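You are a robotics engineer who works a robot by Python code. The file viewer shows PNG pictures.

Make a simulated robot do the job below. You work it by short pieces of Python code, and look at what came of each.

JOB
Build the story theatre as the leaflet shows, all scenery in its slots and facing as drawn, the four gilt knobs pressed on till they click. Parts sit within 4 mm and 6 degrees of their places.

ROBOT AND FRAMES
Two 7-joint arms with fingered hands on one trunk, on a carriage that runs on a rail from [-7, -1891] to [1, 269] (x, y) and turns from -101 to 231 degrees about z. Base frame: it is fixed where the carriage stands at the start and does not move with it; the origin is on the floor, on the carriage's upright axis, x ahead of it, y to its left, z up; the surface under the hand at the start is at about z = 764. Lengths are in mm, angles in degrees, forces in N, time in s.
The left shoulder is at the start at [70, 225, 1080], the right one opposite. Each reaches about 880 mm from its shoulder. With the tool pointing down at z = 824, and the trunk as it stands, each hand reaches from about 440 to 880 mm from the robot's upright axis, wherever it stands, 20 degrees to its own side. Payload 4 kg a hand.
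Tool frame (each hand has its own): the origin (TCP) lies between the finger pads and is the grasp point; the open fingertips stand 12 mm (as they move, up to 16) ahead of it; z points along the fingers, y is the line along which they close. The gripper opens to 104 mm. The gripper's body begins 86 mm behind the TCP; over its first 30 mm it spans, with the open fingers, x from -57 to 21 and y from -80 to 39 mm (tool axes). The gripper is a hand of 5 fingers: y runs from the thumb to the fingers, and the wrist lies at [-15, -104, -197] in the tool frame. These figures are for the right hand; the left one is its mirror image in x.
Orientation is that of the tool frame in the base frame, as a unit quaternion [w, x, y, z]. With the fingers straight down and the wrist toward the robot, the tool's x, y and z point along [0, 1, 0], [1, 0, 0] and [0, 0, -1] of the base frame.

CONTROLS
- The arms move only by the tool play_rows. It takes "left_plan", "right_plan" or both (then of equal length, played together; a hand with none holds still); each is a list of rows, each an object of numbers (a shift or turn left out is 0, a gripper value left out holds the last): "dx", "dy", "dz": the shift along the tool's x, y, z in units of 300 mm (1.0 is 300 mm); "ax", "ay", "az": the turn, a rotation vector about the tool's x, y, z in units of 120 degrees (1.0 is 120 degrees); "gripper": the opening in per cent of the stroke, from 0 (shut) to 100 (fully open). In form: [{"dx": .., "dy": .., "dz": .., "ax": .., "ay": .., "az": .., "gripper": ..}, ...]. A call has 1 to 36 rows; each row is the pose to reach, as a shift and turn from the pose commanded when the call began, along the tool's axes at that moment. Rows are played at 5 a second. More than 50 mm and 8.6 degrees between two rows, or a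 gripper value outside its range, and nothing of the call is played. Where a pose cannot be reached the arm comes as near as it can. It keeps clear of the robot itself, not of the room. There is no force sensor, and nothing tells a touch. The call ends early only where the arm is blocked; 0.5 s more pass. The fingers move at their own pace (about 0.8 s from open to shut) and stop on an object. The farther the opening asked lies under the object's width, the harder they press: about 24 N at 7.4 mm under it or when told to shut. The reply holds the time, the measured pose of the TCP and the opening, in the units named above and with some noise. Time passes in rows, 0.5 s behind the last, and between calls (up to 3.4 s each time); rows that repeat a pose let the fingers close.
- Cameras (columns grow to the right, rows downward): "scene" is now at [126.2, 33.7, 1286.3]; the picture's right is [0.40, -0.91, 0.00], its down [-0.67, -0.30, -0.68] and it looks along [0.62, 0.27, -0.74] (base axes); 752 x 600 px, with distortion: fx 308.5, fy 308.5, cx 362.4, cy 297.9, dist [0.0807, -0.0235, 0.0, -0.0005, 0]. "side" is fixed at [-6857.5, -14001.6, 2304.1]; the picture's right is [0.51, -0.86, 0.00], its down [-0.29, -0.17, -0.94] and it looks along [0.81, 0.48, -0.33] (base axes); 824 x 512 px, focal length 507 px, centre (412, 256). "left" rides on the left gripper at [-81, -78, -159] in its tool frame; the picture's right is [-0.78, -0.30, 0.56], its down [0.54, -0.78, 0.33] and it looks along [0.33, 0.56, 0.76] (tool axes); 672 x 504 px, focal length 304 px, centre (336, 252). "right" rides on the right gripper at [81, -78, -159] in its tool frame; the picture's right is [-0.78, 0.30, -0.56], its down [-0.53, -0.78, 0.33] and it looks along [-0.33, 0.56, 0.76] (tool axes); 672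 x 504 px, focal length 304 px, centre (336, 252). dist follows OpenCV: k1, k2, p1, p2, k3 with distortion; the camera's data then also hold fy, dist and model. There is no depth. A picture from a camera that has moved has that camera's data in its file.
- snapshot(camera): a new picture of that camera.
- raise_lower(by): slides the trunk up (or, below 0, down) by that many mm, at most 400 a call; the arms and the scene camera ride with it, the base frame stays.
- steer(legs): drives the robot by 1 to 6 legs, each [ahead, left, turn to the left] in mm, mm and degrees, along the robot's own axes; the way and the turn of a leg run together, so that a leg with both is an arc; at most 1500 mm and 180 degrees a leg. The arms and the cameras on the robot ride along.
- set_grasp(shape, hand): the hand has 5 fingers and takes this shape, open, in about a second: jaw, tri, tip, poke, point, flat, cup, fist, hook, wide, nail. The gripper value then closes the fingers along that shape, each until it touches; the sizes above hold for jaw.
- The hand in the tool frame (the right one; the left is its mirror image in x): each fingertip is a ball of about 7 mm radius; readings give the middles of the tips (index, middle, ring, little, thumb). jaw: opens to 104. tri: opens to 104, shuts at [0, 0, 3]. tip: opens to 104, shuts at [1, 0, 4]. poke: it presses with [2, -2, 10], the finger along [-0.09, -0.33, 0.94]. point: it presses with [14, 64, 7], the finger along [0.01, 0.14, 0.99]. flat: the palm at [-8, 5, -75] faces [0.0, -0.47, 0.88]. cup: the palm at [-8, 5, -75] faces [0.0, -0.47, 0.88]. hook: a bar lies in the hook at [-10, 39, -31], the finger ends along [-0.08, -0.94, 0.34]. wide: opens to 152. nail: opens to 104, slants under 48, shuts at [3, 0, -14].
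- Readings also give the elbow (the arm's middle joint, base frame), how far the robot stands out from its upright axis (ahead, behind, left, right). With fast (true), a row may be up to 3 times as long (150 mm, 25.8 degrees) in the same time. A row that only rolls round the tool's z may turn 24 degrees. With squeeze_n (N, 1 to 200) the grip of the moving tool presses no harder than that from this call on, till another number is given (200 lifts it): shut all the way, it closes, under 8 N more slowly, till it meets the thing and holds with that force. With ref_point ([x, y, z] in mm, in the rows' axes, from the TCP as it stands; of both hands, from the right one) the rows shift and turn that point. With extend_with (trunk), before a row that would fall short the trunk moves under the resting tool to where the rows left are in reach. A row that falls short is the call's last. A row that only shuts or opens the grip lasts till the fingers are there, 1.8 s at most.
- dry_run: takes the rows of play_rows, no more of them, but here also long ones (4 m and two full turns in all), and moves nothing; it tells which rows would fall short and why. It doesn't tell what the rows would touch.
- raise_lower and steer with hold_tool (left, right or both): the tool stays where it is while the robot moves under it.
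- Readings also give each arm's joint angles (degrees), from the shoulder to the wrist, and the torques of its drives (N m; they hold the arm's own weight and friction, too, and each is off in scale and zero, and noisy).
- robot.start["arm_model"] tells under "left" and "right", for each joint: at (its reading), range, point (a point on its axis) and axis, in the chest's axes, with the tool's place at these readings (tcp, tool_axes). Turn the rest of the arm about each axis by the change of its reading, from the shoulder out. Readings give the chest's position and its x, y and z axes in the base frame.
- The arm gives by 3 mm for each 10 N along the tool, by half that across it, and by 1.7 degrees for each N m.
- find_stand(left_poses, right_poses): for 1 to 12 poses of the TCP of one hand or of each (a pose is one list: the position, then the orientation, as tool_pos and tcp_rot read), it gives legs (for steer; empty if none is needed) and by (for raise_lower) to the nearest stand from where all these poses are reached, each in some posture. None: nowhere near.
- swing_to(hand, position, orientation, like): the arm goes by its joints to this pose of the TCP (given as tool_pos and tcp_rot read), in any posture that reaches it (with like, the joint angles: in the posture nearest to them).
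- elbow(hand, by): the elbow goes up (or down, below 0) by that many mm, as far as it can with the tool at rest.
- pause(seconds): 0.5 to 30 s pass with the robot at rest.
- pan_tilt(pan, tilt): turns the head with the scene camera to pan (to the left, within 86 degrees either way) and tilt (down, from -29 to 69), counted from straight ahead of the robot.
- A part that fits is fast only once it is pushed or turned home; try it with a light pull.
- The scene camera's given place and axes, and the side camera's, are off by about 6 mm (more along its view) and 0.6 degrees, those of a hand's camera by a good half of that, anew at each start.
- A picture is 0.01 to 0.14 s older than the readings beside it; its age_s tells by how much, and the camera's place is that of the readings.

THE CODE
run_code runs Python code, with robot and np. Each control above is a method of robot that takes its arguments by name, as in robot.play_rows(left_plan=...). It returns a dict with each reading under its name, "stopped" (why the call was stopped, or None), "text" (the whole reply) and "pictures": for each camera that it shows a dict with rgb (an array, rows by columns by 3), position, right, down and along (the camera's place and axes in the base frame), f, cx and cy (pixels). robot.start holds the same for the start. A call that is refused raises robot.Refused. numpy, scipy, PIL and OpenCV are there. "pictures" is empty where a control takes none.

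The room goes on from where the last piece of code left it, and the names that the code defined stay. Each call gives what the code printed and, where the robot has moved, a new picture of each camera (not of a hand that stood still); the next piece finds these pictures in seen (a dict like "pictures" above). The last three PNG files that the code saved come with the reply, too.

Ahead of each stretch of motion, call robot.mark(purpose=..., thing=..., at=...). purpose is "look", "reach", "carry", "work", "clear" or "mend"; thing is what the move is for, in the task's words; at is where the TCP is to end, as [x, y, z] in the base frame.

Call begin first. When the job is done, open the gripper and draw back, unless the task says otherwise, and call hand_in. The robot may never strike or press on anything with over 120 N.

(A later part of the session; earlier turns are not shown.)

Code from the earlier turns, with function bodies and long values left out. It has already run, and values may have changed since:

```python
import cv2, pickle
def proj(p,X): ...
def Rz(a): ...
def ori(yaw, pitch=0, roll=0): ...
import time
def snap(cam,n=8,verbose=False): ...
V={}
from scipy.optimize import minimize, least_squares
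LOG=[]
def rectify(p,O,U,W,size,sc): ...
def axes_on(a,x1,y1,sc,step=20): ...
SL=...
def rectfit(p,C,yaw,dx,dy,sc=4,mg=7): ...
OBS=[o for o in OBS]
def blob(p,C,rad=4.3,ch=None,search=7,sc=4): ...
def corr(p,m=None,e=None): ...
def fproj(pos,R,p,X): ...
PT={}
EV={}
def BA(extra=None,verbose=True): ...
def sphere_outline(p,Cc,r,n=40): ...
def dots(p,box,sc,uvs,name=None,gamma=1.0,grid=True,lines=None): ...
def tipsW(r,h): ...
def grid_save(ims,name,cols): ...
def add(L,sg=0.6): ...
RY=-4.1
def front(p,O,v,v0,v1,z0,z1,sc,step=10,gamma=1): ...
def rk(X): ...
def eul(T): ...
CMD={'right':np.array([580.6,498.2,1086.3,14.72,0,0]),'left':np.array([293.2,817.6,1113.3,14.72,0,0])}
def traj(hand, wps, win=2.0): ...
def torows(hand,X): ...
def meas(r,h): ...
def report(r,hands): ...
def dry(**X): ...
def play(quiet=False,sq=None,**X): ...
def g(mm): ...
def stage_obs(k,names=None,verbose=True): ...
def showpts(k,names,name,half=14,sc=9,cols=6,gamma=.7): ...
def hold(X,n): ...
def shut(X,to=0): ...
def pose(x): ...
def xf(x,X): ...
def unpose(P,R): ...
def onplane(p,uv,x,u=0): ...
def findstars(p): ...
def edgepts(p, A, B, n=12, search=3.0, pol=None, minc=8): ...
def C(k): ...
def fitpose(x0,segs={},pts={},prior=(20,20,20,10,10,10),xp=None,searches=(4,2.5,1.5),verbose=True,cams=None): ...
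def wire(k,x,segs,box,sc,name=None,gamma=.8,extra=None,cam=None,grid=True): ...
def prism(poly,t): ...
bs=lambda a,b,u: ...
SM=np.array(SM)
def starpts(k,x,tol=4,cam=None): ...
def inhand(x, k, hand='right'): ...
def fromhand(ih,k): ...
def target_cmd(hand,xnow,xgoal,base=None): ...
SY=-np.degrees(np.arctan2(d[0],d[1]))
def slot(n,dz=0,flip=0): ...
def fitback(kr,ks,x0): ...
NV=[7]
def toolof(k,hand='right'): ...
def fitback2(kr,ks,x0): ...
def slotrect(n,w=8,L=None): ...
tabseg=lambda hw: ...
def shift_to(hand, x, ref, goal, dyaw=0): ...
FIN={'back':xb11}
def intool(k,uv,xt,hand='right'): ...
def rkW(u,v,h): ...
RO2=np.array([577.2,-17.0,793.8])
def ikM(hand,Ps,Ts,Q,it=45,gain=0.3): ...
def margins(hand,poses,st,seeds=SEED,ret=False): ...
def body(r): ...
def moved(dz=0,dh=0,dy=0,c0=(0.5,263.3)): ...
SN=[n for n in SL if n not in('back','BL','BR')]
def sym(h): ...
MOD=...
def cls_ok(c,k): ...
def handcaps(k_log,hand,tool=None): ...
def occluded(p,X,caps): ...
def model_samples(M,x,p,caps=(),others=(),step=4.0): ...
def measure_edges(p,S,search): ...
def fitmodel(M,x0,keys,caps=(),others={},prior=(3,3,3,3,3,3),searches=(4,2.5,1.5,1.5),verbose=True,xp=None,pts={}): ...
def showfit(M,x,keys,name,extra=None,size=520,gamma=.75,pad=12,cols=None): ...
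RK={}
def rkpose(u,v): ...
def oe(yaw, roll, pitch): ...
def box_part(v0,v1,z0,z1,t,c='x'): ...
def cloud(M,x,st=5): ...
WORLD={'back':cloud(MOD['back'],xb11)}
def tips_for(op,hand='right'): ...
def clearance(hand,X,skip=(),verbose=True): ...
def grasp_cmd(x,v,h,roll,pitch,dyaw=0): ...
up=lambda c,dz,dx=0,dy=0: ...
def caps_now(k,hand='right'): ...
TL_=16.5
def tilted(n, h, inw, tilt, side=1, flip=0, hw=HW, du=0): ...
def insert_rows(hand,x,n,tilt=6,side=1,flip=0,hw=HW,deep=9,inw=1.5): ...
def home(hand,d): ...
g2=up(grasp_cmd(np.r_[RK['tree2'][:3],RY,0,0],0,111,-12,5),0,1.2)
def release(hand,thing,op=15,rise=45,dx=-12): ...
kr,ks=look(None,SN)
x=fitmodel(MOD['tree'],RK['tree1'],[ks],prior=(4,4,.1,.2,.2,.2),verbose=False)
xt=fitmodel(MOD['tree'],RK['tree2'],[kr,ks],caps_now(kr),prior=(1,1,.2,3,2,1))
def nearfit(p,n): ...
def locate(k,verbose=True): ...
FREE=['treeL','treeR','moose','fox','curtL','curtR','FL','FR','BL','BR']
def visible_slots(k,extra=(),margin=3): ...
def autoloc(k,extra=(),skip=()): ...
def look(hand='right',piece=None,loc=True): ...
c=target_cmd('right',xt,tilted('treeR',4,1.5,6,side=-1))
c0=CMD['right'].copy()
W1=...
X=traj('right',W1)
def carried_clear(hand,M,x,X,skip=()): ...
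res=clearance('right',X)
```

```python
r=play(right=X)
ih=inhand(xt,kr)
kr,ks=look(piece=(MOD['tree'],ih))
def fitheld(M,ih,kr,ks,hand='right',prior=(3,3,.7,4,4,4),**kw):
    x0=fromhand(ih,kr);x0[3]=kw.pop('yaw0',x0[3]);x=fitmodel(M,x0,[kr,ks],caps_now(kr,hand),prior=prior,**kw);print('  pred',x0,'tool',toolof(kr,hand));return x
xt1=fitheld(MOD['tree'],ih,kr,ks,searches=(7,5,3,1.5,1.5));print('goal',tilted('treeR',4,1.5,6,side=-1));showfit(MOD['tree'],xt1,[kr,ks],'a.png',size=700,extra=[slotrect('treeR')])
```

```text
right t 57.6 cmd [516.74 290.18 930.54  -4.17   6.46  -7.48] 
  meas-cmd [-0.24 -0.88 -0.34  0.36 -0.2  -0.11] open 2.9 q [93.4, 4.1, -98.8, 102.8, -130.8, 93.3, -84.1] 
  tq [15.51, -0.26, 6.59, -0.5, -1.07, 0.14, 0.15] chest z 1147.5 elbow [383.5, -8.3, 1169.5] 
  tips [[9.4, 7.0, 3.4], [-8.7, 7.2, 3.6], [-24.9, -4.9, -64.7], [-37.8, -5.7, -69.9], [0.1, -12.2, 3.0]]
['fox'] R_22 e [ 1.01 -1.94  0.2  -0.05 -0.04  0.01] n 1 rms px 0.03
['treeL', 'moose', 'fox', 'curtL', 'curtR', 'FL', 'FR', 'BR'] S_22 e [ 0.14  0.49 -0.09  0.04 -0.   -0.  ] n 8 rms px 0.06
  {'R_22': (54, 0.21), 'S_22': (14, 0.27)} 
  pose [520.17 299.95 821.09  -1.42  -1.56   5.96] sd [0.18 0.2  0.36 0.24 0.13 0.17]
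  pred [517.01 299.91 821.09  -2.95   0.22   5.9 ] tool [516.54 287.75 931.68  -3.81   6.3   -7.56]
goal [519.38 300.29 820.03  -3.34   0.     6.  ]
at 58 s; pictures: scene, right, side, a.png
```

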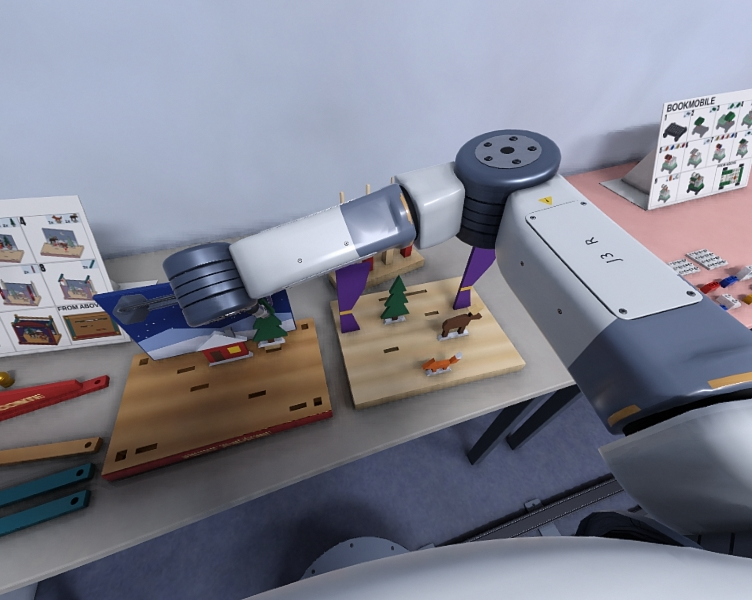

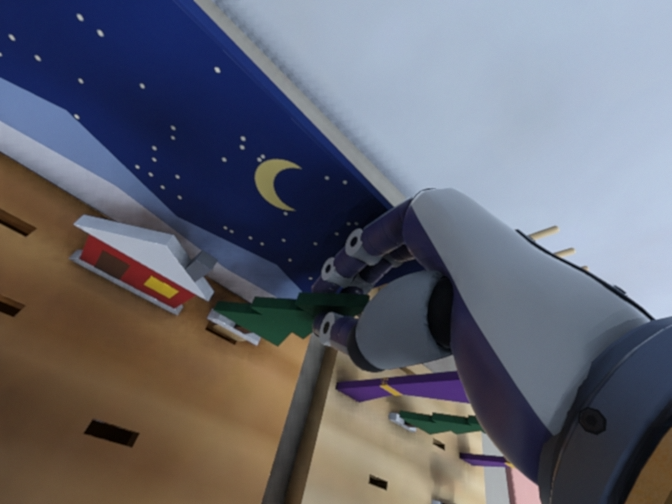

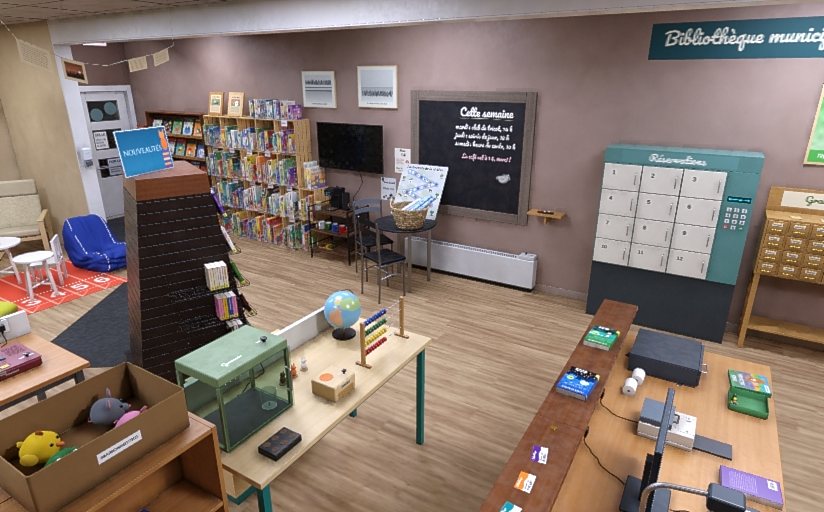

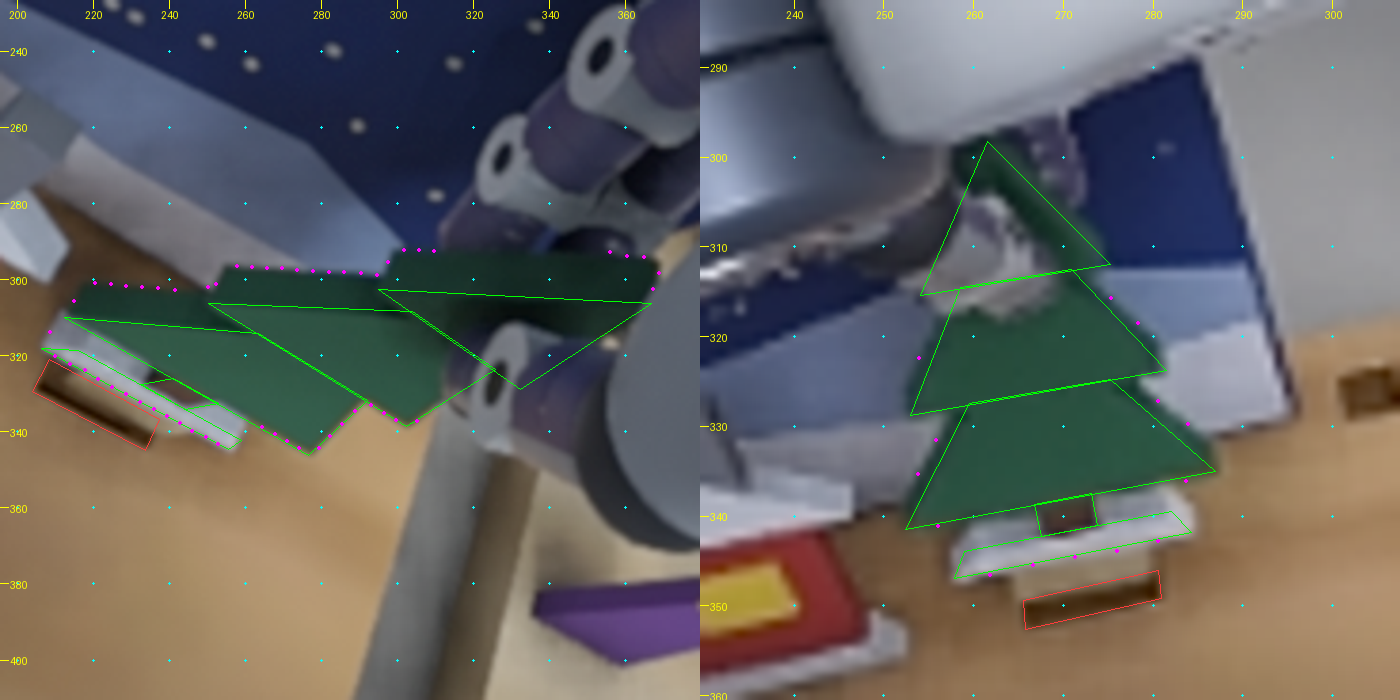

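```python
xbf=np.array([566.11,385.4,799.96,-3.25,-0.03,-0.19])
def addstars(k,tol=3.5):
    p=C(k);f=findstars(V[k])
    if len(f)==0:return 0
    Xs=np.array([PT.get('sr%d'%i,xf(xbf,SM[i])[0]) for i in range(len(SM))]);front_=(Xs-p['position'])@p['along']>20
    uv=proj(p,Xs);D=np.linalg.norm(uv[:,None]-f[None],axis=2);D[~front_]=99;j=D.argmin(1);ok=(D.min(1)<tol*2)
    if ok.sum()<3:return 0
    sh=np.median((f[j]-uv)[ok],axis=0);D=np.linalg.norm((uv+sh)[:,None]-f[None],axis=2);D[~front_]=99;j=D.argmin(1);D2=np.sort(D,axis=1)
    ok=(D.min(1)<tol)&(D.argmin(0)[j]==np.arange(len(SM)))&(np.sort(np.linalg.norm(uv[:,None]-uv[None],axis=2),axis=1)[:,1]>3.5)
    add([(k,'sr%d'%i,f[j[i]]) for i in np.where(ok)[0]],0.3)
    for i in np.where(ok)[0]:PT.setdefault('sr%d'%i,Xs[i])
    return int(ok.sum())
# keep only one of the many identical head views; redo the hand views by near edges
keepS={'S0','S1','S2','S3','S_16','S_21','S_22'};drop={'R6','R_8','R_9','R_10','R_11','R_12','R_13','R_14','R_20'}
OBS[:]=[o for o in OBS if (o[0][0]!='S' or o[0] in keepS) and o[0] not in drop]
for k,ns in {'R_15':['treeL','house','treeR','moose'],'R5':['treeL','house','treeR','moose'],'R_17':['treeR','BR','FR'],'R_18':['treeL','moose','treeR','BL'],'R_19':['treeL','moose','treeR','BL']}.items():
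    add([(k,'st_'+n,proj(C(k),nearfit(C(k),n))[0]) for n in ns if nearfit(C(k),n) is not None],0.25)
for k in['S_16','S_21','L2','R_17','R_18','R_19',kr]:print(k,addstars(k,2 if k[0]=='S' else 3.5),end='; ')
add([('R_21','t1Lf',(88.3,235.7))],0.6)
old={n:PT[n].copy() for n in PT}
t0=time.time();BA();print(time.time()-t0)
for n in('st_house','st_FL','st_BR','c1BLf','t1L'):print(n,PT[n],PT[n]-old[n])
```

```text
S_16 23; S_21 24; L2 21; R_17 7; R_18 0; R_19 0; R_22 9; scene [ 2.89  4.73  3.82 -0.41 -0.23  0.33] +- [0.72 1.02 0.99 0.07 0.06 0.06]
left [ 0.46  3.93 -1.98 -0.28  0.43 -0.12] +- [1.04 1.03 1.09 0.09 0.09 0.08]
right [-1.5   2.91  4.32  0.11 -0.09 -0.13] +- [0.85 0.88 1.01 0.08 0.08 0.06]
L0 20 rms 0.22 [-0.18  0.08 -0.34  0.    0.02 -0.04] []
L1 12 rms 0.25 [ 0.21  0.33 -0.26  0.04 -0.01 -0.01] []
L2 33 rms 0.12 [-0.3  -0.25  0.61 -0.06  0.04  0.06] []
R0 11 rms 0.24 [-0.31 -0.27  0.38 -0.03  0.04 -0.01] []
R1 12 rms 0.26 [0.   0.41 0.16 0.08 0.01 0.04] []
R2 8 rms 0.2 [ 0.13  0.8   0.04  0.08 -0.01 -0.01] []
R5 4 rms 0.09 [-0.14  0.07 -0.04  0.02  0.02 -0.01] []
R_15 4 rms 0.14 [ 0.09 -0.47  0.17 -0.04 -0.01  0.01] []
R_16 2 rms 0.1 [ 0.06  0.45  0.21  0.06 -0.01 -0.  ] []
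R_17 9 rms 0.08 [-0.05  0.17 -0.44  0.01  0.06 -0.  ] []
R_18 4 rms 0.14 [ 0.06 -0.14  0.43 -0.02 -0.02 -0.04] []
R_19 4 rms 0.09 [-0.12  0.07  0.24  0.01  0.   -0.  ] []
R_21 1 rms 0.22 [-0.   -0.45 -0.02 -0.03  0.   -0.01] []
R_22 10 rms 0.13 [ 0.35 -0.98 -1.69 -0.14 -0.06  0.06] []
S0 35 rms 0.16 [-0.11 -0.03 -0.03  0.01 -0.   -0.01] []
S1 29 rms 0.32 [ 0.26 -0.07 -0.17 -0.03 -0.02 -0.01] []
S2 20 rms 0.09 [ 0.01 -0.07  0.03  0.   -0.01 -0.  ] []
S3 33 rms 0.16 [ 0.08 -0.15  0.    0.01 -0.    0.01] []
S_16 32 rms 0.16 [ 0.04  0.15  0.02  0.01  0.   -0.  ] []
S_21 32 rms 0.16 [-0.06  0.13  0.1   0.01  0.01  0.02] []
S_22 8 rms 0.05 [-0.    0.12 -0.02  0.02  0.   -0.  ] []
sd of st_house [0.82 0.72 1.14]
15.504314184188843
st_house [523.15 383.16 794.56] [-0.9  -0.06 -3.47]
st_FL [399.09 553.56 794.6 ] [-0.88 -0.07 -3.44]
st_BR [556.11 228.18 794.56] [-1.09 -0.07 -3.46]
c1BLf [513.46 154.76 791.58] [-1.21 -0.03 -3.39]
t1L [360.32 792.73 776.81] [-0.62 -0.15 -3.42]
at 58 s; pictures: none, as the robot has not moved
```

```python
dW=np.array([-1.05,-0.05,-3.43])
for n in RK:RK[n][:3]+=dW
for n in WORLD:WORLD[n]=WORLD[n]+dW
RO2=RO2+dW;xbf[:3]+=dW
d=PT['st_BL']-PT['st_BR']+PT['st_FL']-PT['st_FR'];SY=-np.degrees(np.arctan2(d[0],d[1]));print(SY)
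for n in('tree1','moose','curt2'):
    x=fitmodel(MOD[n.rstrip('12')],RK[n],['R_21'],caps_now('R_21'),prior=(4,4,.1,.2,.2,.2),verbose=False);print(n,x-RK[n])
xt=fitmodel(MOD['tree'],RK['tree2'],['R_21','S_21'],caps_now('R_21'),prior=(1,1,.2,3,2,1));print(RK['tree2'])
ih=inhand(xt,'R_21')
xt1=fitmodel(MOD['tree'],xt1+np.r_[dW,0,0,0],[kr,ks],caps_now(kr),prior=(3,3,1,4,4,4));print('pred',fromhand(ih,kr),'goal',tilted('treeR',4,1.5,6,side=-1),toolof(kr))
showfit(MOD['tree'],xt1,[kr,ks],'a.png',size=700,extra=[slotrect('treeR')])
```

```text
-3.362190534642231
tree1 [ 0.06  0.42 -0.03  0.06  0.19 -0.12]
moose [ 0.84 -0.26  0.01 -0.19 -0.13  0.02]
curt2 [ 0.53  0.76 -0.01  0.39 -0.02 -0.01]
  {'R_21': (58, 0.2), 'S_21': (15, 0.25)} 
  pose [503.53 -54.42 791.02  -2.68   1.6    1.36] sd [0.13 0.2  0.2  0.23 0.13 0.14]
[502.92 -56.39 791.09  -4.72   0.28   0.47]
  {'R_22': (53, 0.2), 'S_22': (17, 0.13)} 
  pose [518.73 300.03 816.59  -1.22  -1.79   5.71] sd [0.16 0.18 0.31 0.23 0.12 0.14]
pred [515.71 299.71 815.72  -2.82   0.16   5.73] goal [518.36 300.12 816.53  -3.36   0.     6.  ] [516.01 288.59 929.99  -3.75   6.33  -7.64]
at 58 s; pictures: a.png
```

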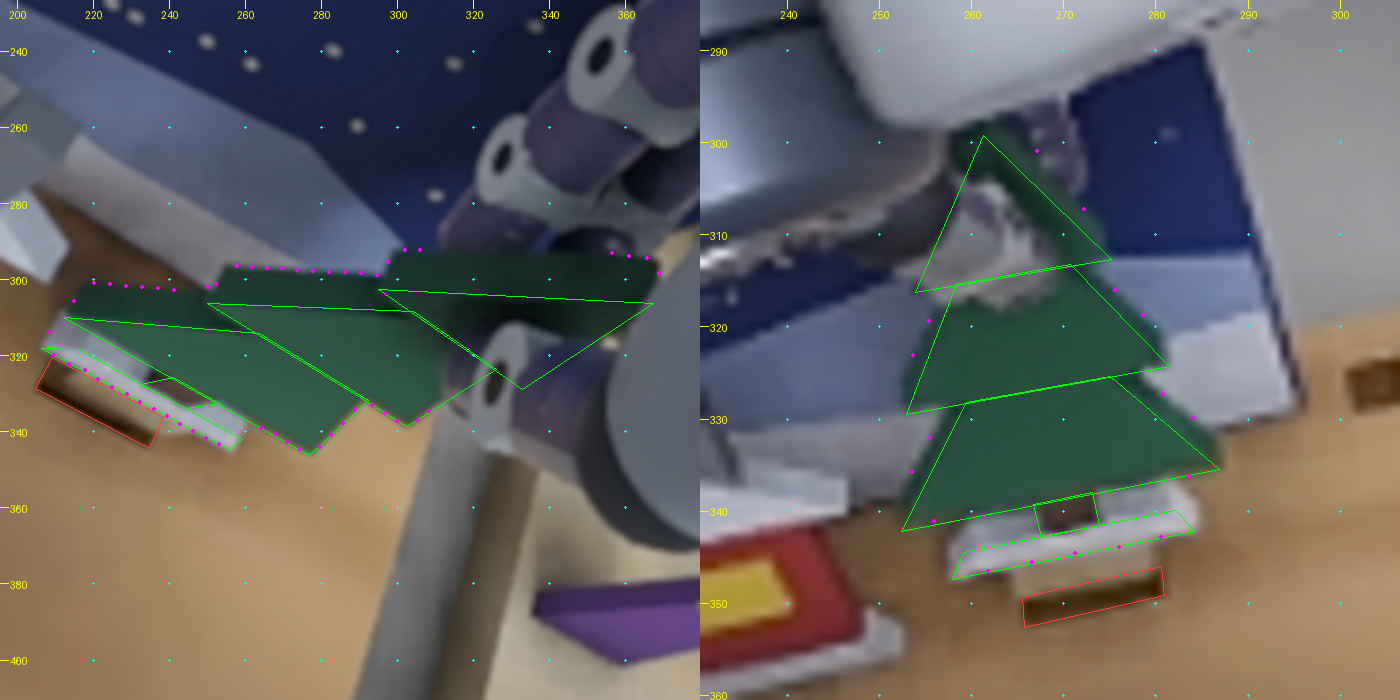

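```python
robot.mark(purpose='work',thing='tree',at=[520,300,908])
X=insert_rows('right',xt1,'treeR',side=-1);res=clearance('right',X)
r=play(right=X)
ih=inhand(xt1,kr)
kr,ks=look(piece=(MOD['tree'],ih))
xt2=fitheld(MOD['tree'],ih,kr,ks);print('goal',tilted('treeR',-9,0,0))
```

```text
clearance (mm,row,part): {'back': (4.4, 5, 1)}
right t 59.9 cmd [520.25 301.81 916.42  -5.82   4.94 -13.3 ] 
  meas-cmd [-2.35  0.09 -0.02 -0.06 -0.   -0.13] open 2.9 q [91.5, -1.9, -98.9, 95.3, -129.7, 98.2, -87.0] 
  tq [15.63, 0.35, 6.66, 0.18, -1.04, 0.28, 0.18] chest z 1145.8 elbow [387.2, 25.8, 1151.7] 
  tips [[9.4, 7.0, 3.4], [-8.7, 7.2, 3.6], [-24.9, -4.9, -64.7], [-37.8, -5.7, -69.9], [0.1, -12.2, 3.0]]
['fox'] R_23 e [-0.13 -0.99  0.26 -0.04  0.01 -0.  ] n 1 rms px 0.02
['treeL', 'moose', 'fox', 'curtL', 'curtR', 'FL', 'FR', 'BR'] S_23 e [ 0.03  0.18 -0.08  0.    0.01 -0.  ] n 8 rms px 0.05
  {'R_23': (52, 0.24), 'S_23': (14, 0.18)} 
  pose [517.33 301.32 803.12  -3.65  -0.17   0.17] sd [0.16 0.22 0.33 0.24 0.13 0.15]
  pred [517.3  301.11 803.3   -3.83  -0.16   0.06] tool [518.02 300.77 917.31  -5.89   4.93 -13.37]
goal [518.38 300.43 802.05  -3.36   0.     0.  ]
at 60 s; pictures: scene, right, side
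```

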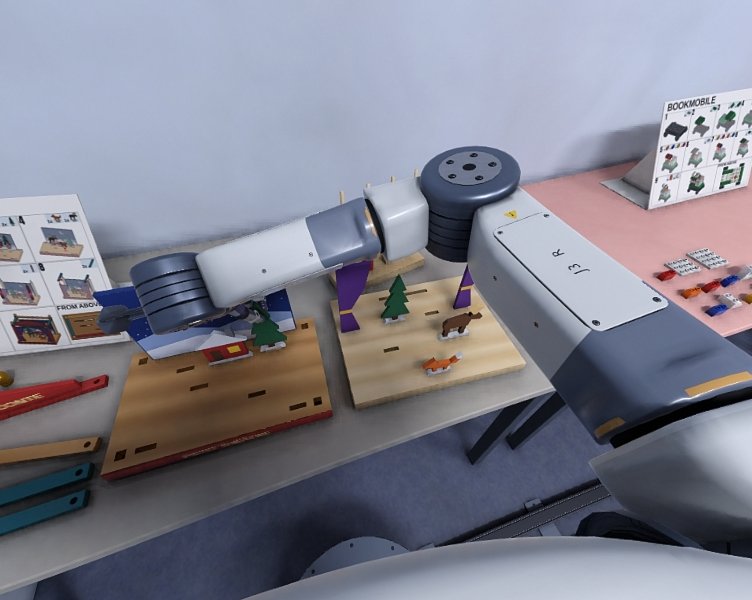

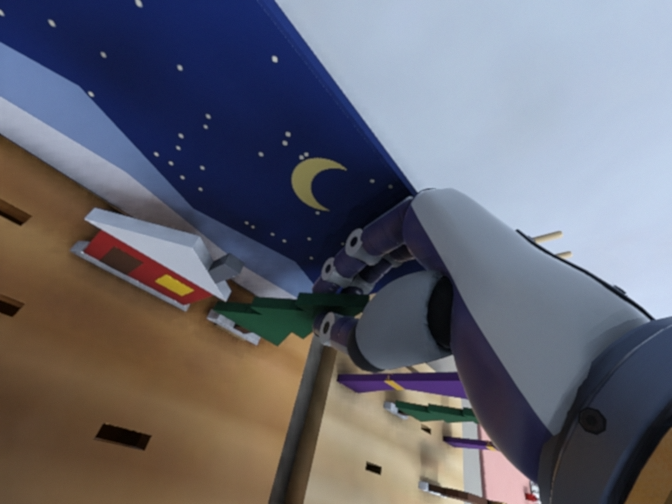

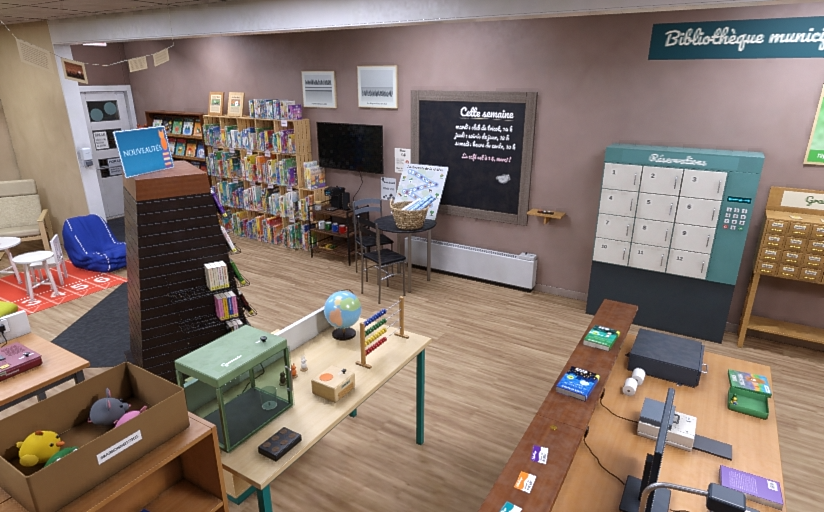

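```python
r=home('right',10.5)
kr,ks=look(piece=(MOD['tree'],ih));x=fitheld(MOD['tree'],ih,kr,ks);assert x[2]-PT['st_treeR'][2]<2.5
WORLD['treeR']=cloud(MOD['tree'],slot('treeR'));FREE.remove('treeR')
r=release('right','tree',rise=55,dx=-14)
g1=up(grasp_cmd(np.r_[RK['tree1'][:3],RY,0,0],0,111,22,5),0,1.2)
robot.mark(purpose='reach',thing='tree',at=[float(a) for a in g1[:3]])
X=traj('right',[(np.r_[480,230,1015,oe(-4,0,5)],g(26),40),(np.r_[488,80,1020,g1[3:]],None,40),(up(g1,75,-3),None,35),(up(g1,40),None,25),(g1,g(24),14)])
res=clearance('right',X);assert min(v[0] for v in res.values())>3
r=play(right=shut(X),sq=8)
kr,ks=look()
xt=fitmodel(MOD['tree'],RK['tree1'],[kr,ks],caps_now(kr),prior=(1,1,.2,3,2,1));print('was',RK['tree1'],'tool',toolof(kr));showfit(MOD['tree'],xt,[kr,ks],'a.png',size=600)
```

```text
right t 60.9 cmd [520.25 301.81 905.92  -5.82   4.94 -13.3 ] 
  meas-cmd [-1.55 -0.81  1.78 -0.13  0.07  0.13] open 3.8 q [87.6, -1.6, -97.0, 94.9, -133.7, 99.9, -88.7] 
  tq [13.64, -0.47, 5.3, 0.22, -0.2, -0.12, 0.09] chest z 1149.3 elbow [384.2, 26.3, 1131.9] 
  tips [[10.7, 7.9, 4.4], [-7.8, 9.0, 4.5], [-24.9, -4.1, -65.1], [-37.8, -5.7, -69.9], [-1.6, -11.8, 1.7]]
['fox'] R_24 e [ 0.53 -0.41  0.11 -0.02 -0.02  0.01] n 1 rms px 0.01
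['treeL', 'moose', 'fox', 'curtL', 'curtR', 'FL', 'FR', 'BR'] S_24 e [-0.04  0.14  0.05  0.01  0.01 -0.  ] n 8 rms px 0.04
  {'R_24': (54, 0.24), 'S_24': (14, 0.12)} 
  pose [517.36 301.49 796.07  -3.39   0.19   0.4 ] sd [0.16 0.25 0.34 0.24 0.13 0.19]
  pred [517.81 300.78 795.43  -3.88  -0.24   0.13] tool [518.37 300.32 909.44  -5.94   5.01 -13.3 ]
clearance (mm,row,part): {'back': (22.8, 0, 0), 'tree1': (5.1, 13, 4), 'curt1': (22.5, 7, 0), 'treeR': (20.4, 0, 0)}
right t 68.3 cmd [510.69  33.38 902.29  -5.98   4.64  22.08] 
  meas-cmd [-0.09 -0.68 -0.09  0.12  0.01 -0.11] open 4.2 q [71.6, 64.3, -82.8, 122.0, -132.8, 49.2, -103.7] 
  tq [11.48, 1.57, 7.4, 1.02, -0.64, -0.74, 0.03] chest z 1147.9 elbow [168.7, -280.5, 1097.2] 
  tips [[8.8, 9.2, 4.3], [-7.9, 8.7, 3.9], [-25.2, -7.5, -60.1], [-35.5, -7.7, -66.6], [0.3, -10.5, 2.7]]
['BR'] R_25 e [ 0.67  0.08  0.35  0.01 -0.04 -0.02] n 1 rms px 0.03
['treeL', 'moose', 'fox', 'curtL', 'curtR', 'FL', 'FR', 'BR'] S_25 e [-0.08  0.04  0.05  0.    0.01 -0.  ] n 8 rms px 0.06
  {'R_25': (32, 0.1), 'S_25': (14, 0.13)} 
  pose [509.08  33.51 791.36  -2.68   1.41   0.58] sd [0.14 0.19 0.21 0.32 0.14 0.11]
was [509.49  33.38 791.29  -4.21   0.17   0.2 ] tool [510.19  32.21 903.69  -5.75   4.56  21.87]
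at 68 s; pictures: scene, right, side, a.png
```

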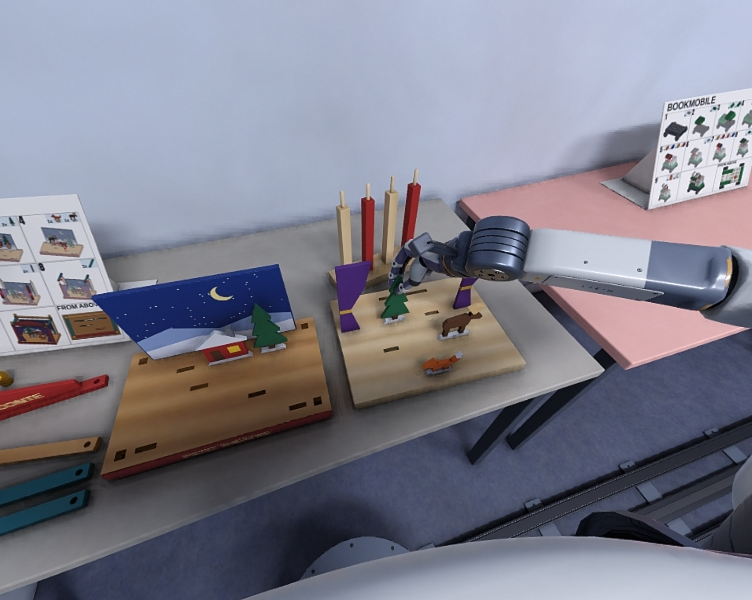

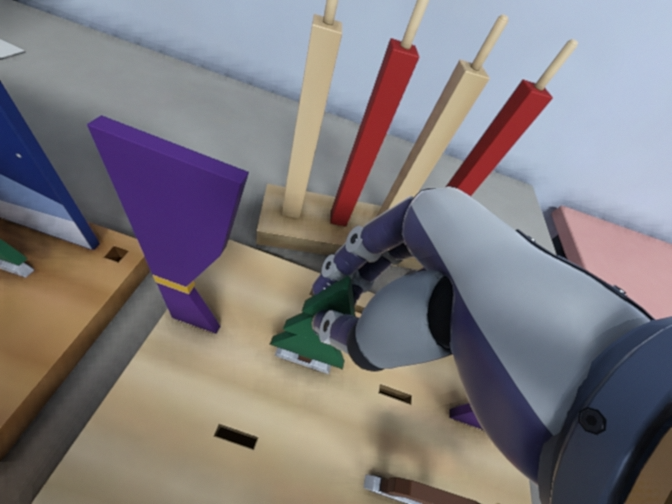

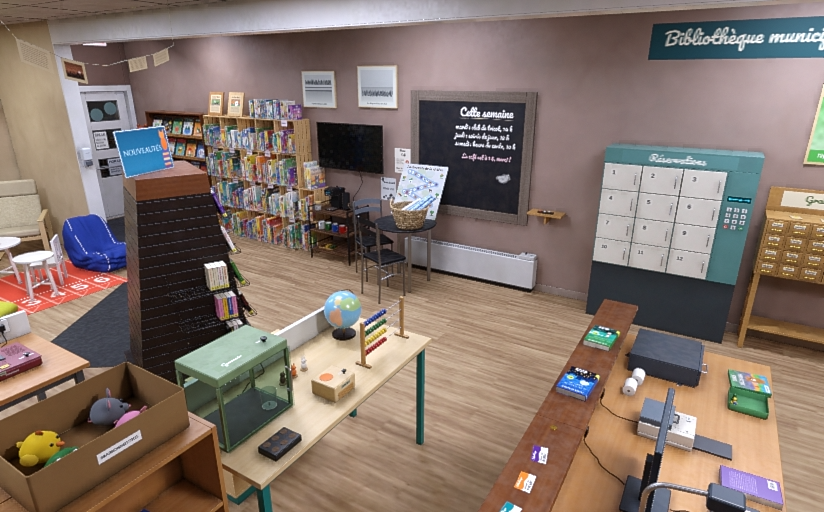

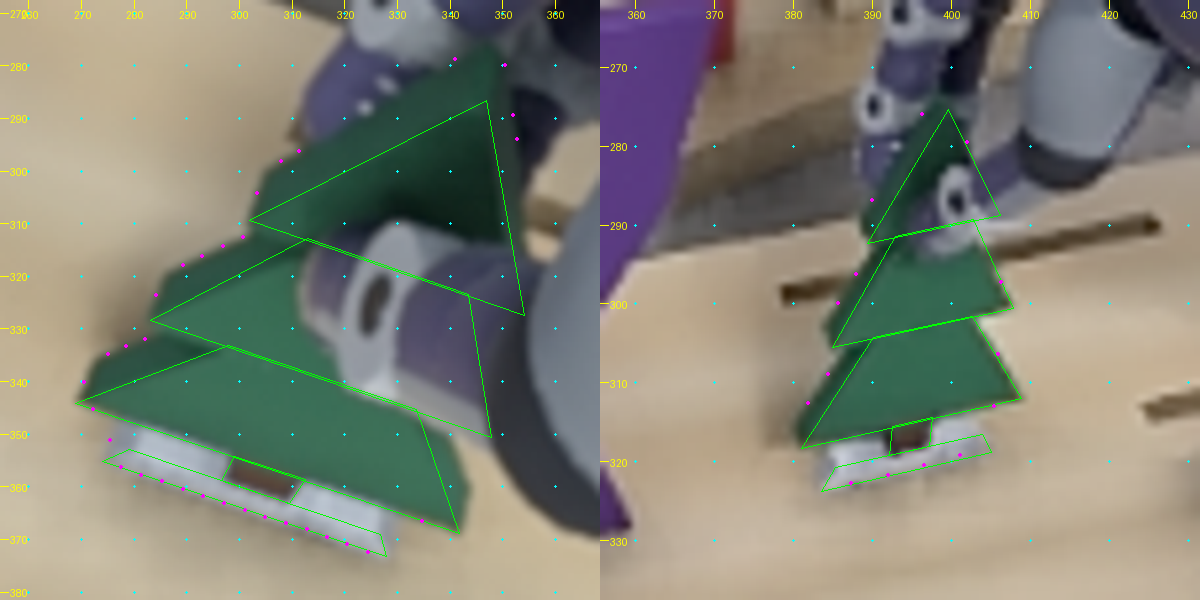

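```python
def relax(x,h,lean,yaw):
    piv=xf(x,(0,0,h))[0];y=x.copy();y[4]=lean;y[3]=yaw;y[:3]=piv-pose(y)[1]@[0,0,h];return y
robot.mark(purpose='carry',thing='tree',at=[528,466,908])
WORLD.pop('tree1');xp_=relax(xt,107,-0.4,-2.5)
c=target_cmd('right',xp_,tilted('treeL',4,1.5,6));print(c)
c0=CMD['right'].copy()
W1=[(up(c0,26),None,10),(up(c0,44,-10),None,20),(np.r_[455,60,955,c0[3:]],None,35),(np.r_[470,430,950,c[3:]],None,46),(up(c,12,-20,2),None,25),(up(c,5,-3),None,15),(c,None,6)]
X=traj('right',W1)
res=clearance('right',X);res2=carried_clear('right',MOD['tree'],xp_,X);r=robot.dry_run(right_plan=torows('right',X));print(r['text'][:300])
assert min(v[0] for v in res.values())>3 and min(v[0] for v in res2.values())>6 and 'every row is in reach' in r['text']
r=play(right=X)
ih=inhand(xp_,kr)
kr,ks=look(piece=(MOD['tree'],ih))
xt1=fitheld(MOD['tree'],ih,kr,ks,searches=(6,4,3,1.5,1.5));print('goal',tilted('treeL',4,1.5,6));showfit(MOD['tree'],xt1,[kr,ks],'a.png',size=700,extra=[slotrect('treeL')])
```

```text
[527.75 478.98 926.84  -6.33   4.61  15.46]
clearance (mm,row,part): {'back': (8.0, 19, 1), 'curt1': (24.9, 7, 3)}
carried clearance {'house': (9.7, 17)}
every row is in reach
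right fingertips at the last pose, as now bent (base frame): [[537.0, 487.0, 925.0], [535.0, 470.0, 920.0], [511.0, 440.0, 976.0], [510.0, 427.0, 979.0], [517.0, 480.0, 922.0]]
right t 72.7 cmd [527.75 478.98 926.84  -6.33   4.61  15.46] 
  meas-cmd [ 0.65 -0.58 -1.34  0.38  0.08 -0.15] open 3.4 q [83.2, -14.9, -91.3, 80.2, -140.0, 80.6, -76.5] 
  tq [14.81, -0.96, 7.09, 0.79, -0.99, -0.23, 0.09] chest z 1146.4 elbow [377.0, 102.2, 1107.3] 
  tips [[8.8, 9.2, 4.3], [-7.9, 8.7, 3.9], [-25.6, -4.3, -65.1], [-36.9, -5.3, -70.9], [1.4, -10.3, 2.3]]
['moose', 'BL'] R_26 e [-0.15 -0.87 -0.04 -0.04  0.01  0.  ] n 2 rms px 0.03
['moose', 'fox', 'curtL', 'curtR', 'FL', 'FR', 'BR'] S_26 e [-0.03  0.14  0.02  0.01  0.    0.  ] n 7 rms px 0.05
  {'R_26': (31, 0.13), 'S_26': (22, 0.15)} 
  pose [526.07 465.86 815.    -5.95   0.81  -6.52] sd [0.18 0.19 0.39 0.33 0.16 0.14]
  pred [528.83 466.17 814.57  -3.26  -0.12  -6.05] tool [527.85 477.99 926.33  -6.     4.62  15.21]
goal [527.99 466.28 816.59  -3.36   0.    -6.  ]
at 73 s; pictures: scene, right, side, a.png
```

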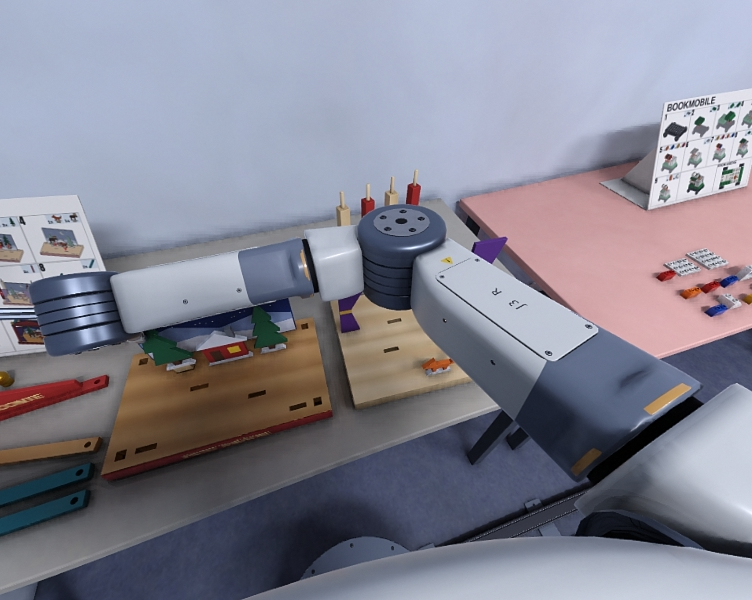

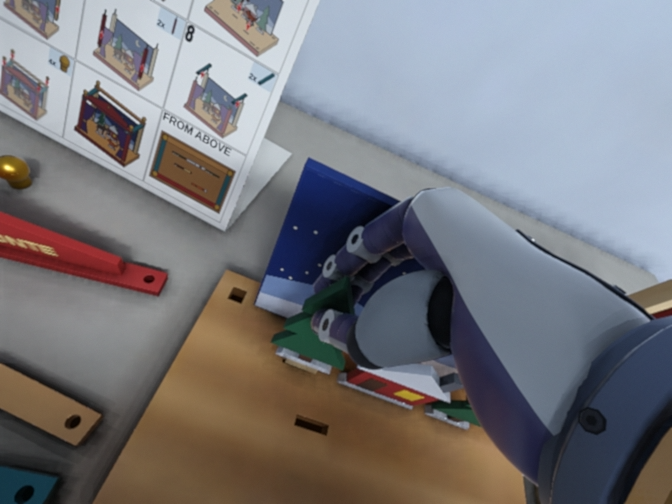

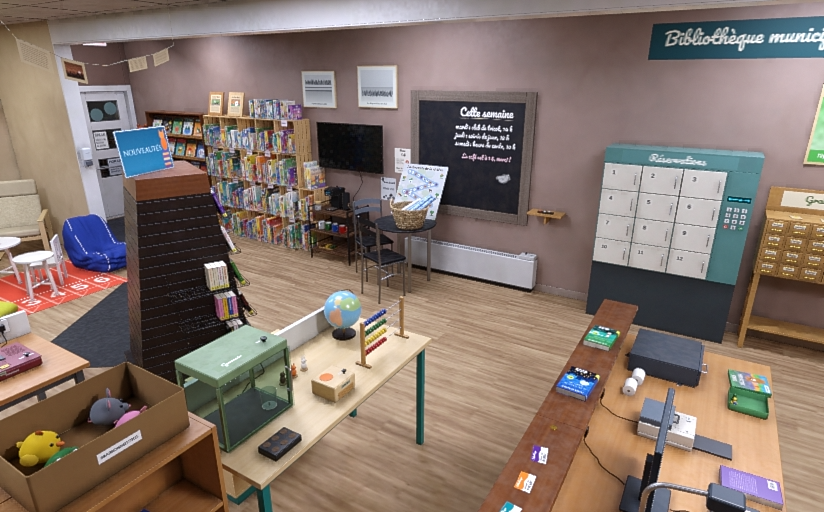

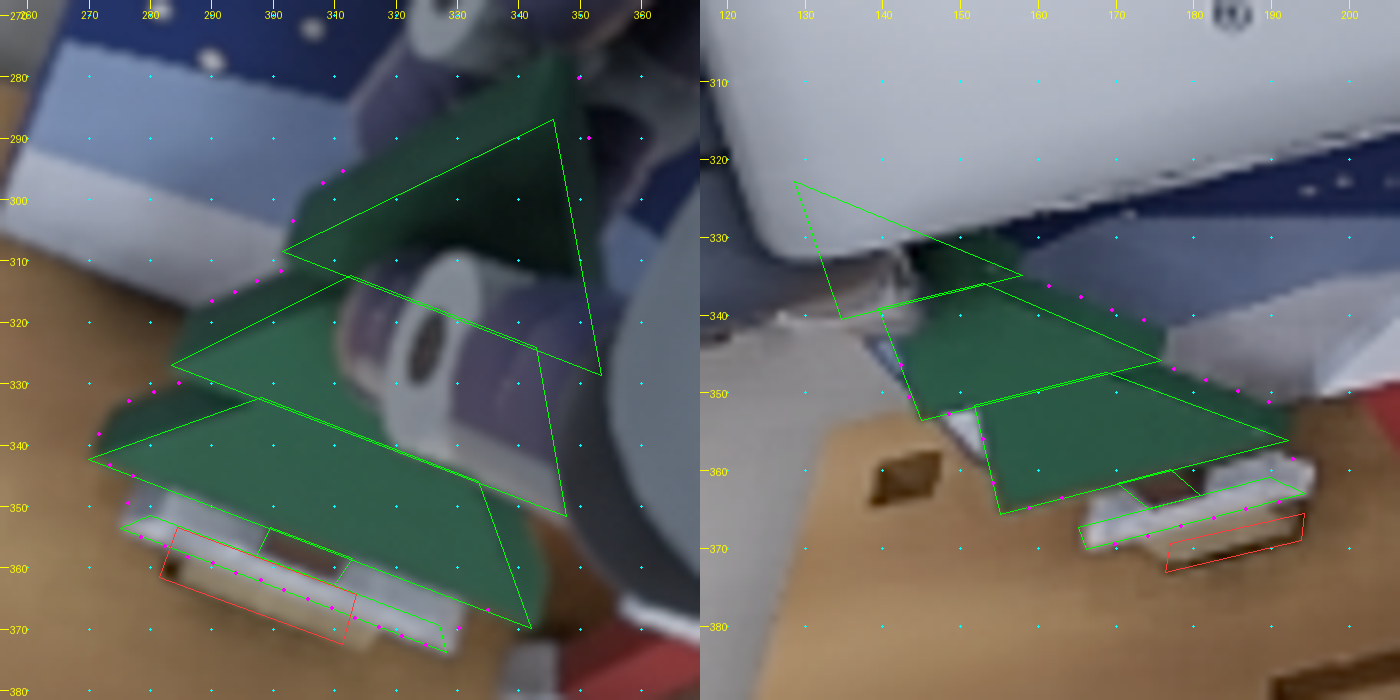

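```python
robot.mark(purpose='work',thing='tree',at=[528,466,908])
X=insert_rows('right',xt1,'treeL');res=clearance('right',X)
r=play(right=X)
ih=inhand(xt1,kr)
kr,ks=look(piece=(MOD['tree'],ih))
xt2=fitheld(MOD['tree'],ih,kr,ks);print('goal',tilted('treeL',-9,0,0))
fx=np.r_[RK['fox'][:3],RY,0,0];print(fx)
for ro in(10,18,26):
    gf=grasp_cmd(fx,0,31,ro,-3);print(ro,margins('right',[(gf[:3],ori(*gf[3:])),(gf[:3]+[0,0,50],ori(*gf[3:])),(PT['st_fox']+[0,0,35],ori(*gf[3:]))],(262.5,-6.3,1147),ret=True))
```

```text
clearance (mm,row,part): {'back': (8.3, 0, 3)}
right t 74.9 cmd [526.74 466.5  914.73  -4.36   5.33  22.01] 
  meas-cmd [-2.64 -1.1  -2.33  0.13 -0.12 -0.19] open 3.4 q [80.4, -8.4, -92.3, 87.8, -144.8, 75.0, -72.2] 
  tq [16.23, -0.76, 7.12, 1.24, -0.83, -0.27, -0.05] chest z 1146.4 elbow [380.0, 66.8, 1090.4] 
  tips [[8.8, 9.2, 4.3], [-7.9, 8.7, 3.9], [-25.6, -4.3, -65.1], [-36.9, -5.3, -70.9], [1.4, -10.3, 2.3]]
['moose', 'BL'] R_27 e [ 0.05 -1.23  0.36 -0.05 -0.01  0.  ] n 2 rms px 0.04
['moose', 'fox', 'curtL', 'curtR', 'FL', 'FR', 'BR'] S_27 e [-0.05  0.01  0.04  0.01  0.    0.01] n 7 rms px 0.06
  {'R_27': (31, 0.2), 'S_27': (13, 0.06)} 
  pose [527.31 465.57 802.02  -3.82  -1.09   0.28] sd [0.21 0.26 0.47 0.33 0.14 0.15]
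  pred [524.5  465.09 801.77  -3.55   0.31   0.01] tool [524.02 464.65 913.77  -4.22   5.08  21.76]
goal [527.97 465.97 802.12  -3.36   0.     0.  ]
[366.08  -3.19 791.14  -4.1    0.     0.  ]
10 (array([ 5.02,  1.26, 24.72]), array([[  43.03,   76.  ,  -70.59,  138.98, -146.51,   58.67, -105.36],
       [  54.28,   78.62,  -71.87,  142.74, -136.1 ,   62.56, -107.14],
       [  89.7 ,    1.72, -111.37,  110.08, -134.48,   75.63,  -58.2 ]]))
18 (array([ 7.23,  3.29, 22.44]), array([[  36.62,   80.18,  -65.67,  136.77, -142.84,   46.24, -105.87],
       [  48.46,   83.51,  -68.11,  140.71, -132.28,   50.06, -108.41],
       [  87.94,    6.43, -111.96,  113.47, -141.56,   70.29,  -53.28]]))
26 (array([10.15,  5.94, 13.75]), array([[  32.55,   83.45,  -64.01,  133.85, -138.46,   33.69, -106.93],
       [  44.04,   87.36,  -66.71,  138.06, -127.42,   37.55, -110.67],
       [  82.44,   12.21, -109.71,  116.  , -150.25,   66.62,  -51.52]]))
at 75 s; pictures: scene, right, side
```

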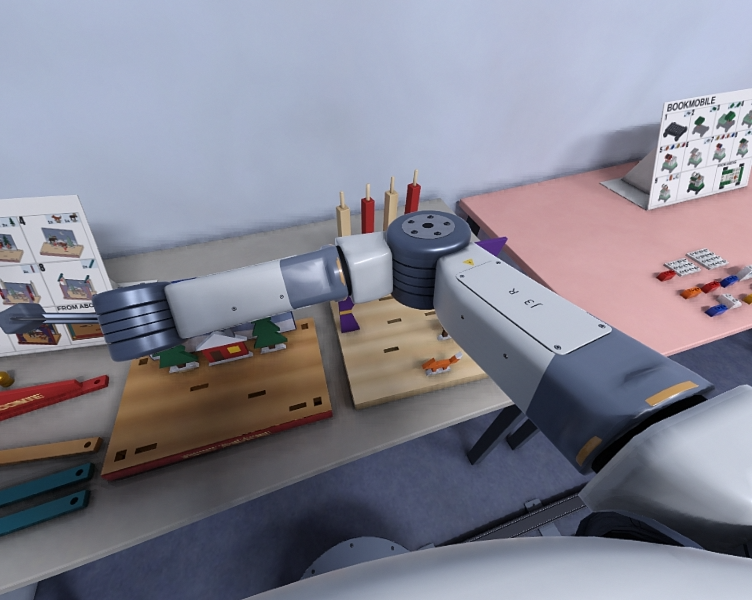

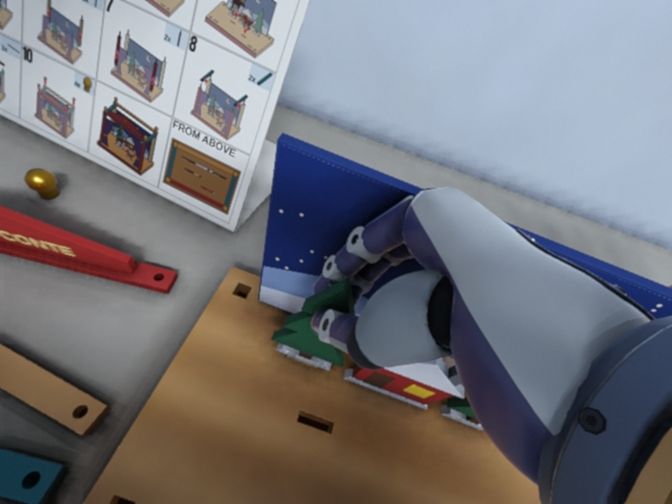

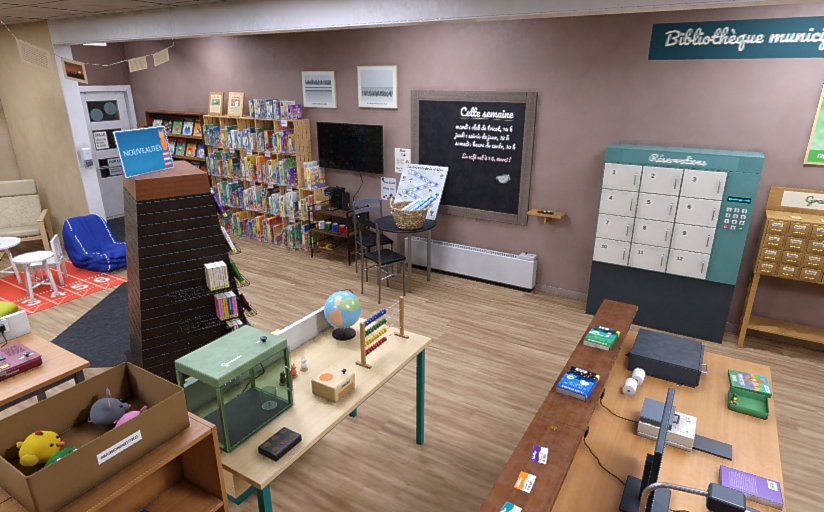

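```python
r=play(right=traj('right',[(up(CMD['right'],-10,1.5,0.5),None,4)],win=1.2))
kr,ks=look(piece=(MOD['tree'],ih));x=fitheld(MOD['tree'],ih,kr,ks);assert x[2]-PT['st_treeL'][2]<2.5
print('backdrop',fitpose(xbf,pts={kr:starpts(kr,xbf,4),ks:starpts(ks,xbf,2)},searches=(1,),verbose=False)-xbf)
WORLD['treeL']=cloud(MOD['tree'],slot('treeL'));FREE.remove('treeL')
r=release('right','tree',rise=55,dx=-14)
gf=up(grasp_cmd(fx,0,31.5,23,-2),0,1.0)
X=traj('right',[(np.r_[455,380,985,CMD['right'][3:]],g(24),40),(np.r_[415,80,905,gf[3:]],None,46),(up(gf,40,8,4),None,28),(up(gf,22),None,18),(gf,g(22),12)])
res=clearance('right',X);r=dry(right=X)
```

```text
right t 76.1 cmd [528.24 467.   904.73  -4.36   5.33  22.01] 
  meas-cmd [-0.54 -1.9   1.37  0.1   0.04 -0.18] open 3.5 q [78.9, -8.5, -92.3, 86.8, -146.2, 74.4, -72.9] 
  tq [13.63, -0.8, 5.36, 0.66, -0.34, 0.09, -0.1] chest z 1150.1 elbow [377.9, 67.9, 1082.2] 
  tips [[8.8, 9.2, 4.3], [-7.9, 8.7, 3.9], [-25.6, -4.3, -65.1], [-36.9, -5.3, -70.9], [1.4, -10.3, 2.3]]
['moose', 'BL'] R_28 e [ 0.55  0.01 -0.22 -0.   -0.02  0.01] n 2 rms px 0.04
['moose', 'fox', 'curtL', 'curtR', 'FL', 'FR', 'BR'] S_28 e [-0.07  0.18  0.02  0.02  0.01  0.  ] n 7 rms px 0.04
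  {'R_28': (28, 0.07), 'S_28': (14, 0.11)} 
  pose [527.78 465.87 795.32  -3.78   0.53   0.31] sd [0.23 0.22 0.54 0.31 0.17 0.15]
  pred [528.11 465.11 794.78  -3.54   0.19   0.05] tool [527.39 464.6  906.77  -4.22   5.2   21.8 ]
Traceback (most recent call last):
  File "code63", line 4, in <module>
    print('backdrop',fitpose(xbf,pts={kr:starpts(kr,xbf,4),ks:starpts(ks,xbf,2)},searches=(1,),verbose=False)-xbf)
                                                              ~~~~~~~^^^^^^^^^^
  File "code27", line 6, in starpts
    p=cam or C(k);f=findstars(V[k]);uv=proj(p,xf(x,SM));D=np.linalg.norm(uv[:,None]-f[None],axis=2);j=D.argmin(1);ok=(D.min(1)<tol)&(D.argmin(0)[j]==np.arange(len(SM)))
                                                                         ~~~~~~~~~~^~~~~~~~
ValueError: operands could not be broadcast together with shapes (32,1,2) (1,0)
at 76 s; pictures: scene, right, side
```

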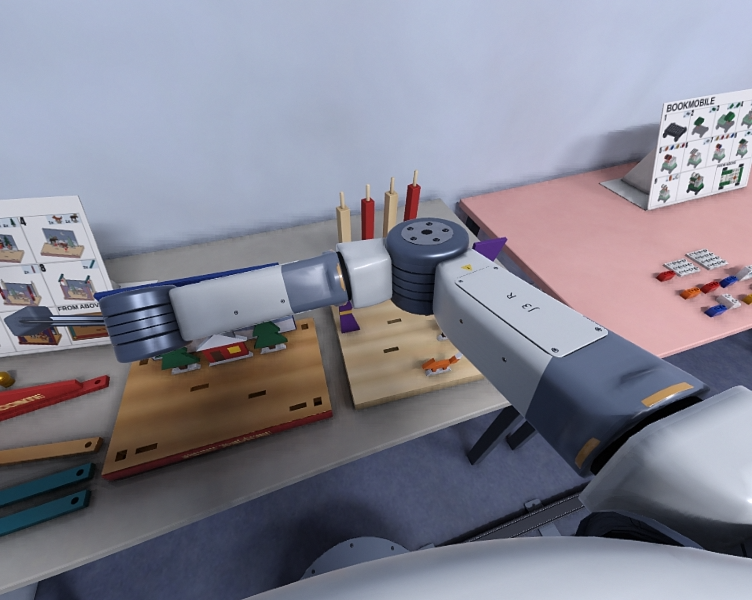

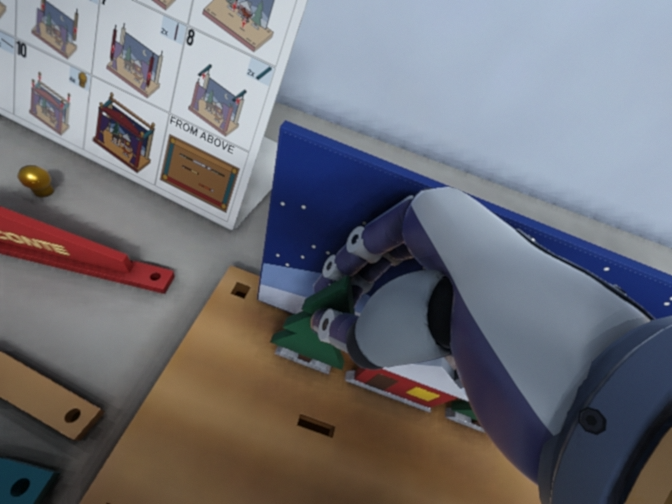

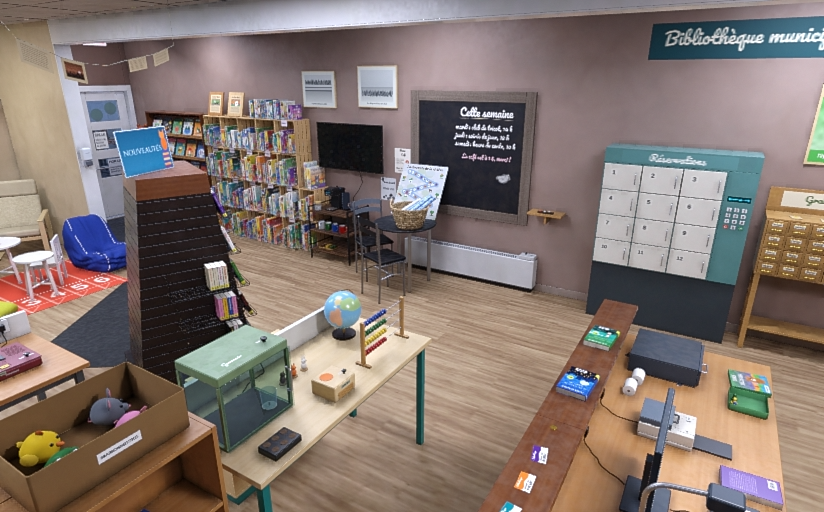

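```python
WORLD['treeL']=cloud(MOD['tree'],slot('treeL'));FREE.remove('treeL')
r=release('right','tree',rise=55,dx=-14)
gf=up(grasp_cmd(fx,0,31.5,23,-2),0,1.0)
X=traj('right',[(np.r_[455,380,985,CMD['right'][3:]],g(24),40),(np.r_[415,80,905,gf[3:]],None,46),(up(gf,40,8,4),None,28),(up(gf,22),None,18),(gf,g(22),12)])
res=clearance('right',X);r=dry(right=X)
```

```text
clearance (mm,row,part): {'back': (24.8, 0, 3), 'treeL': (19.2, 0, 2), 'fox': (4.8, 17, 4), 'moose': (24.9, 17, 3)}
18 rows: every row is in reach
right fingertips at the last pose, as now bent (base frame): [[383.0, 4.0, 822.0], [382.0, -12.0, 816.0], [359.0, -49.0, 864.0], [358.0, -63.0, 866.0], [351.0, -3.0, 821.0]]
at 78 s; pictures: scene, right, side
```

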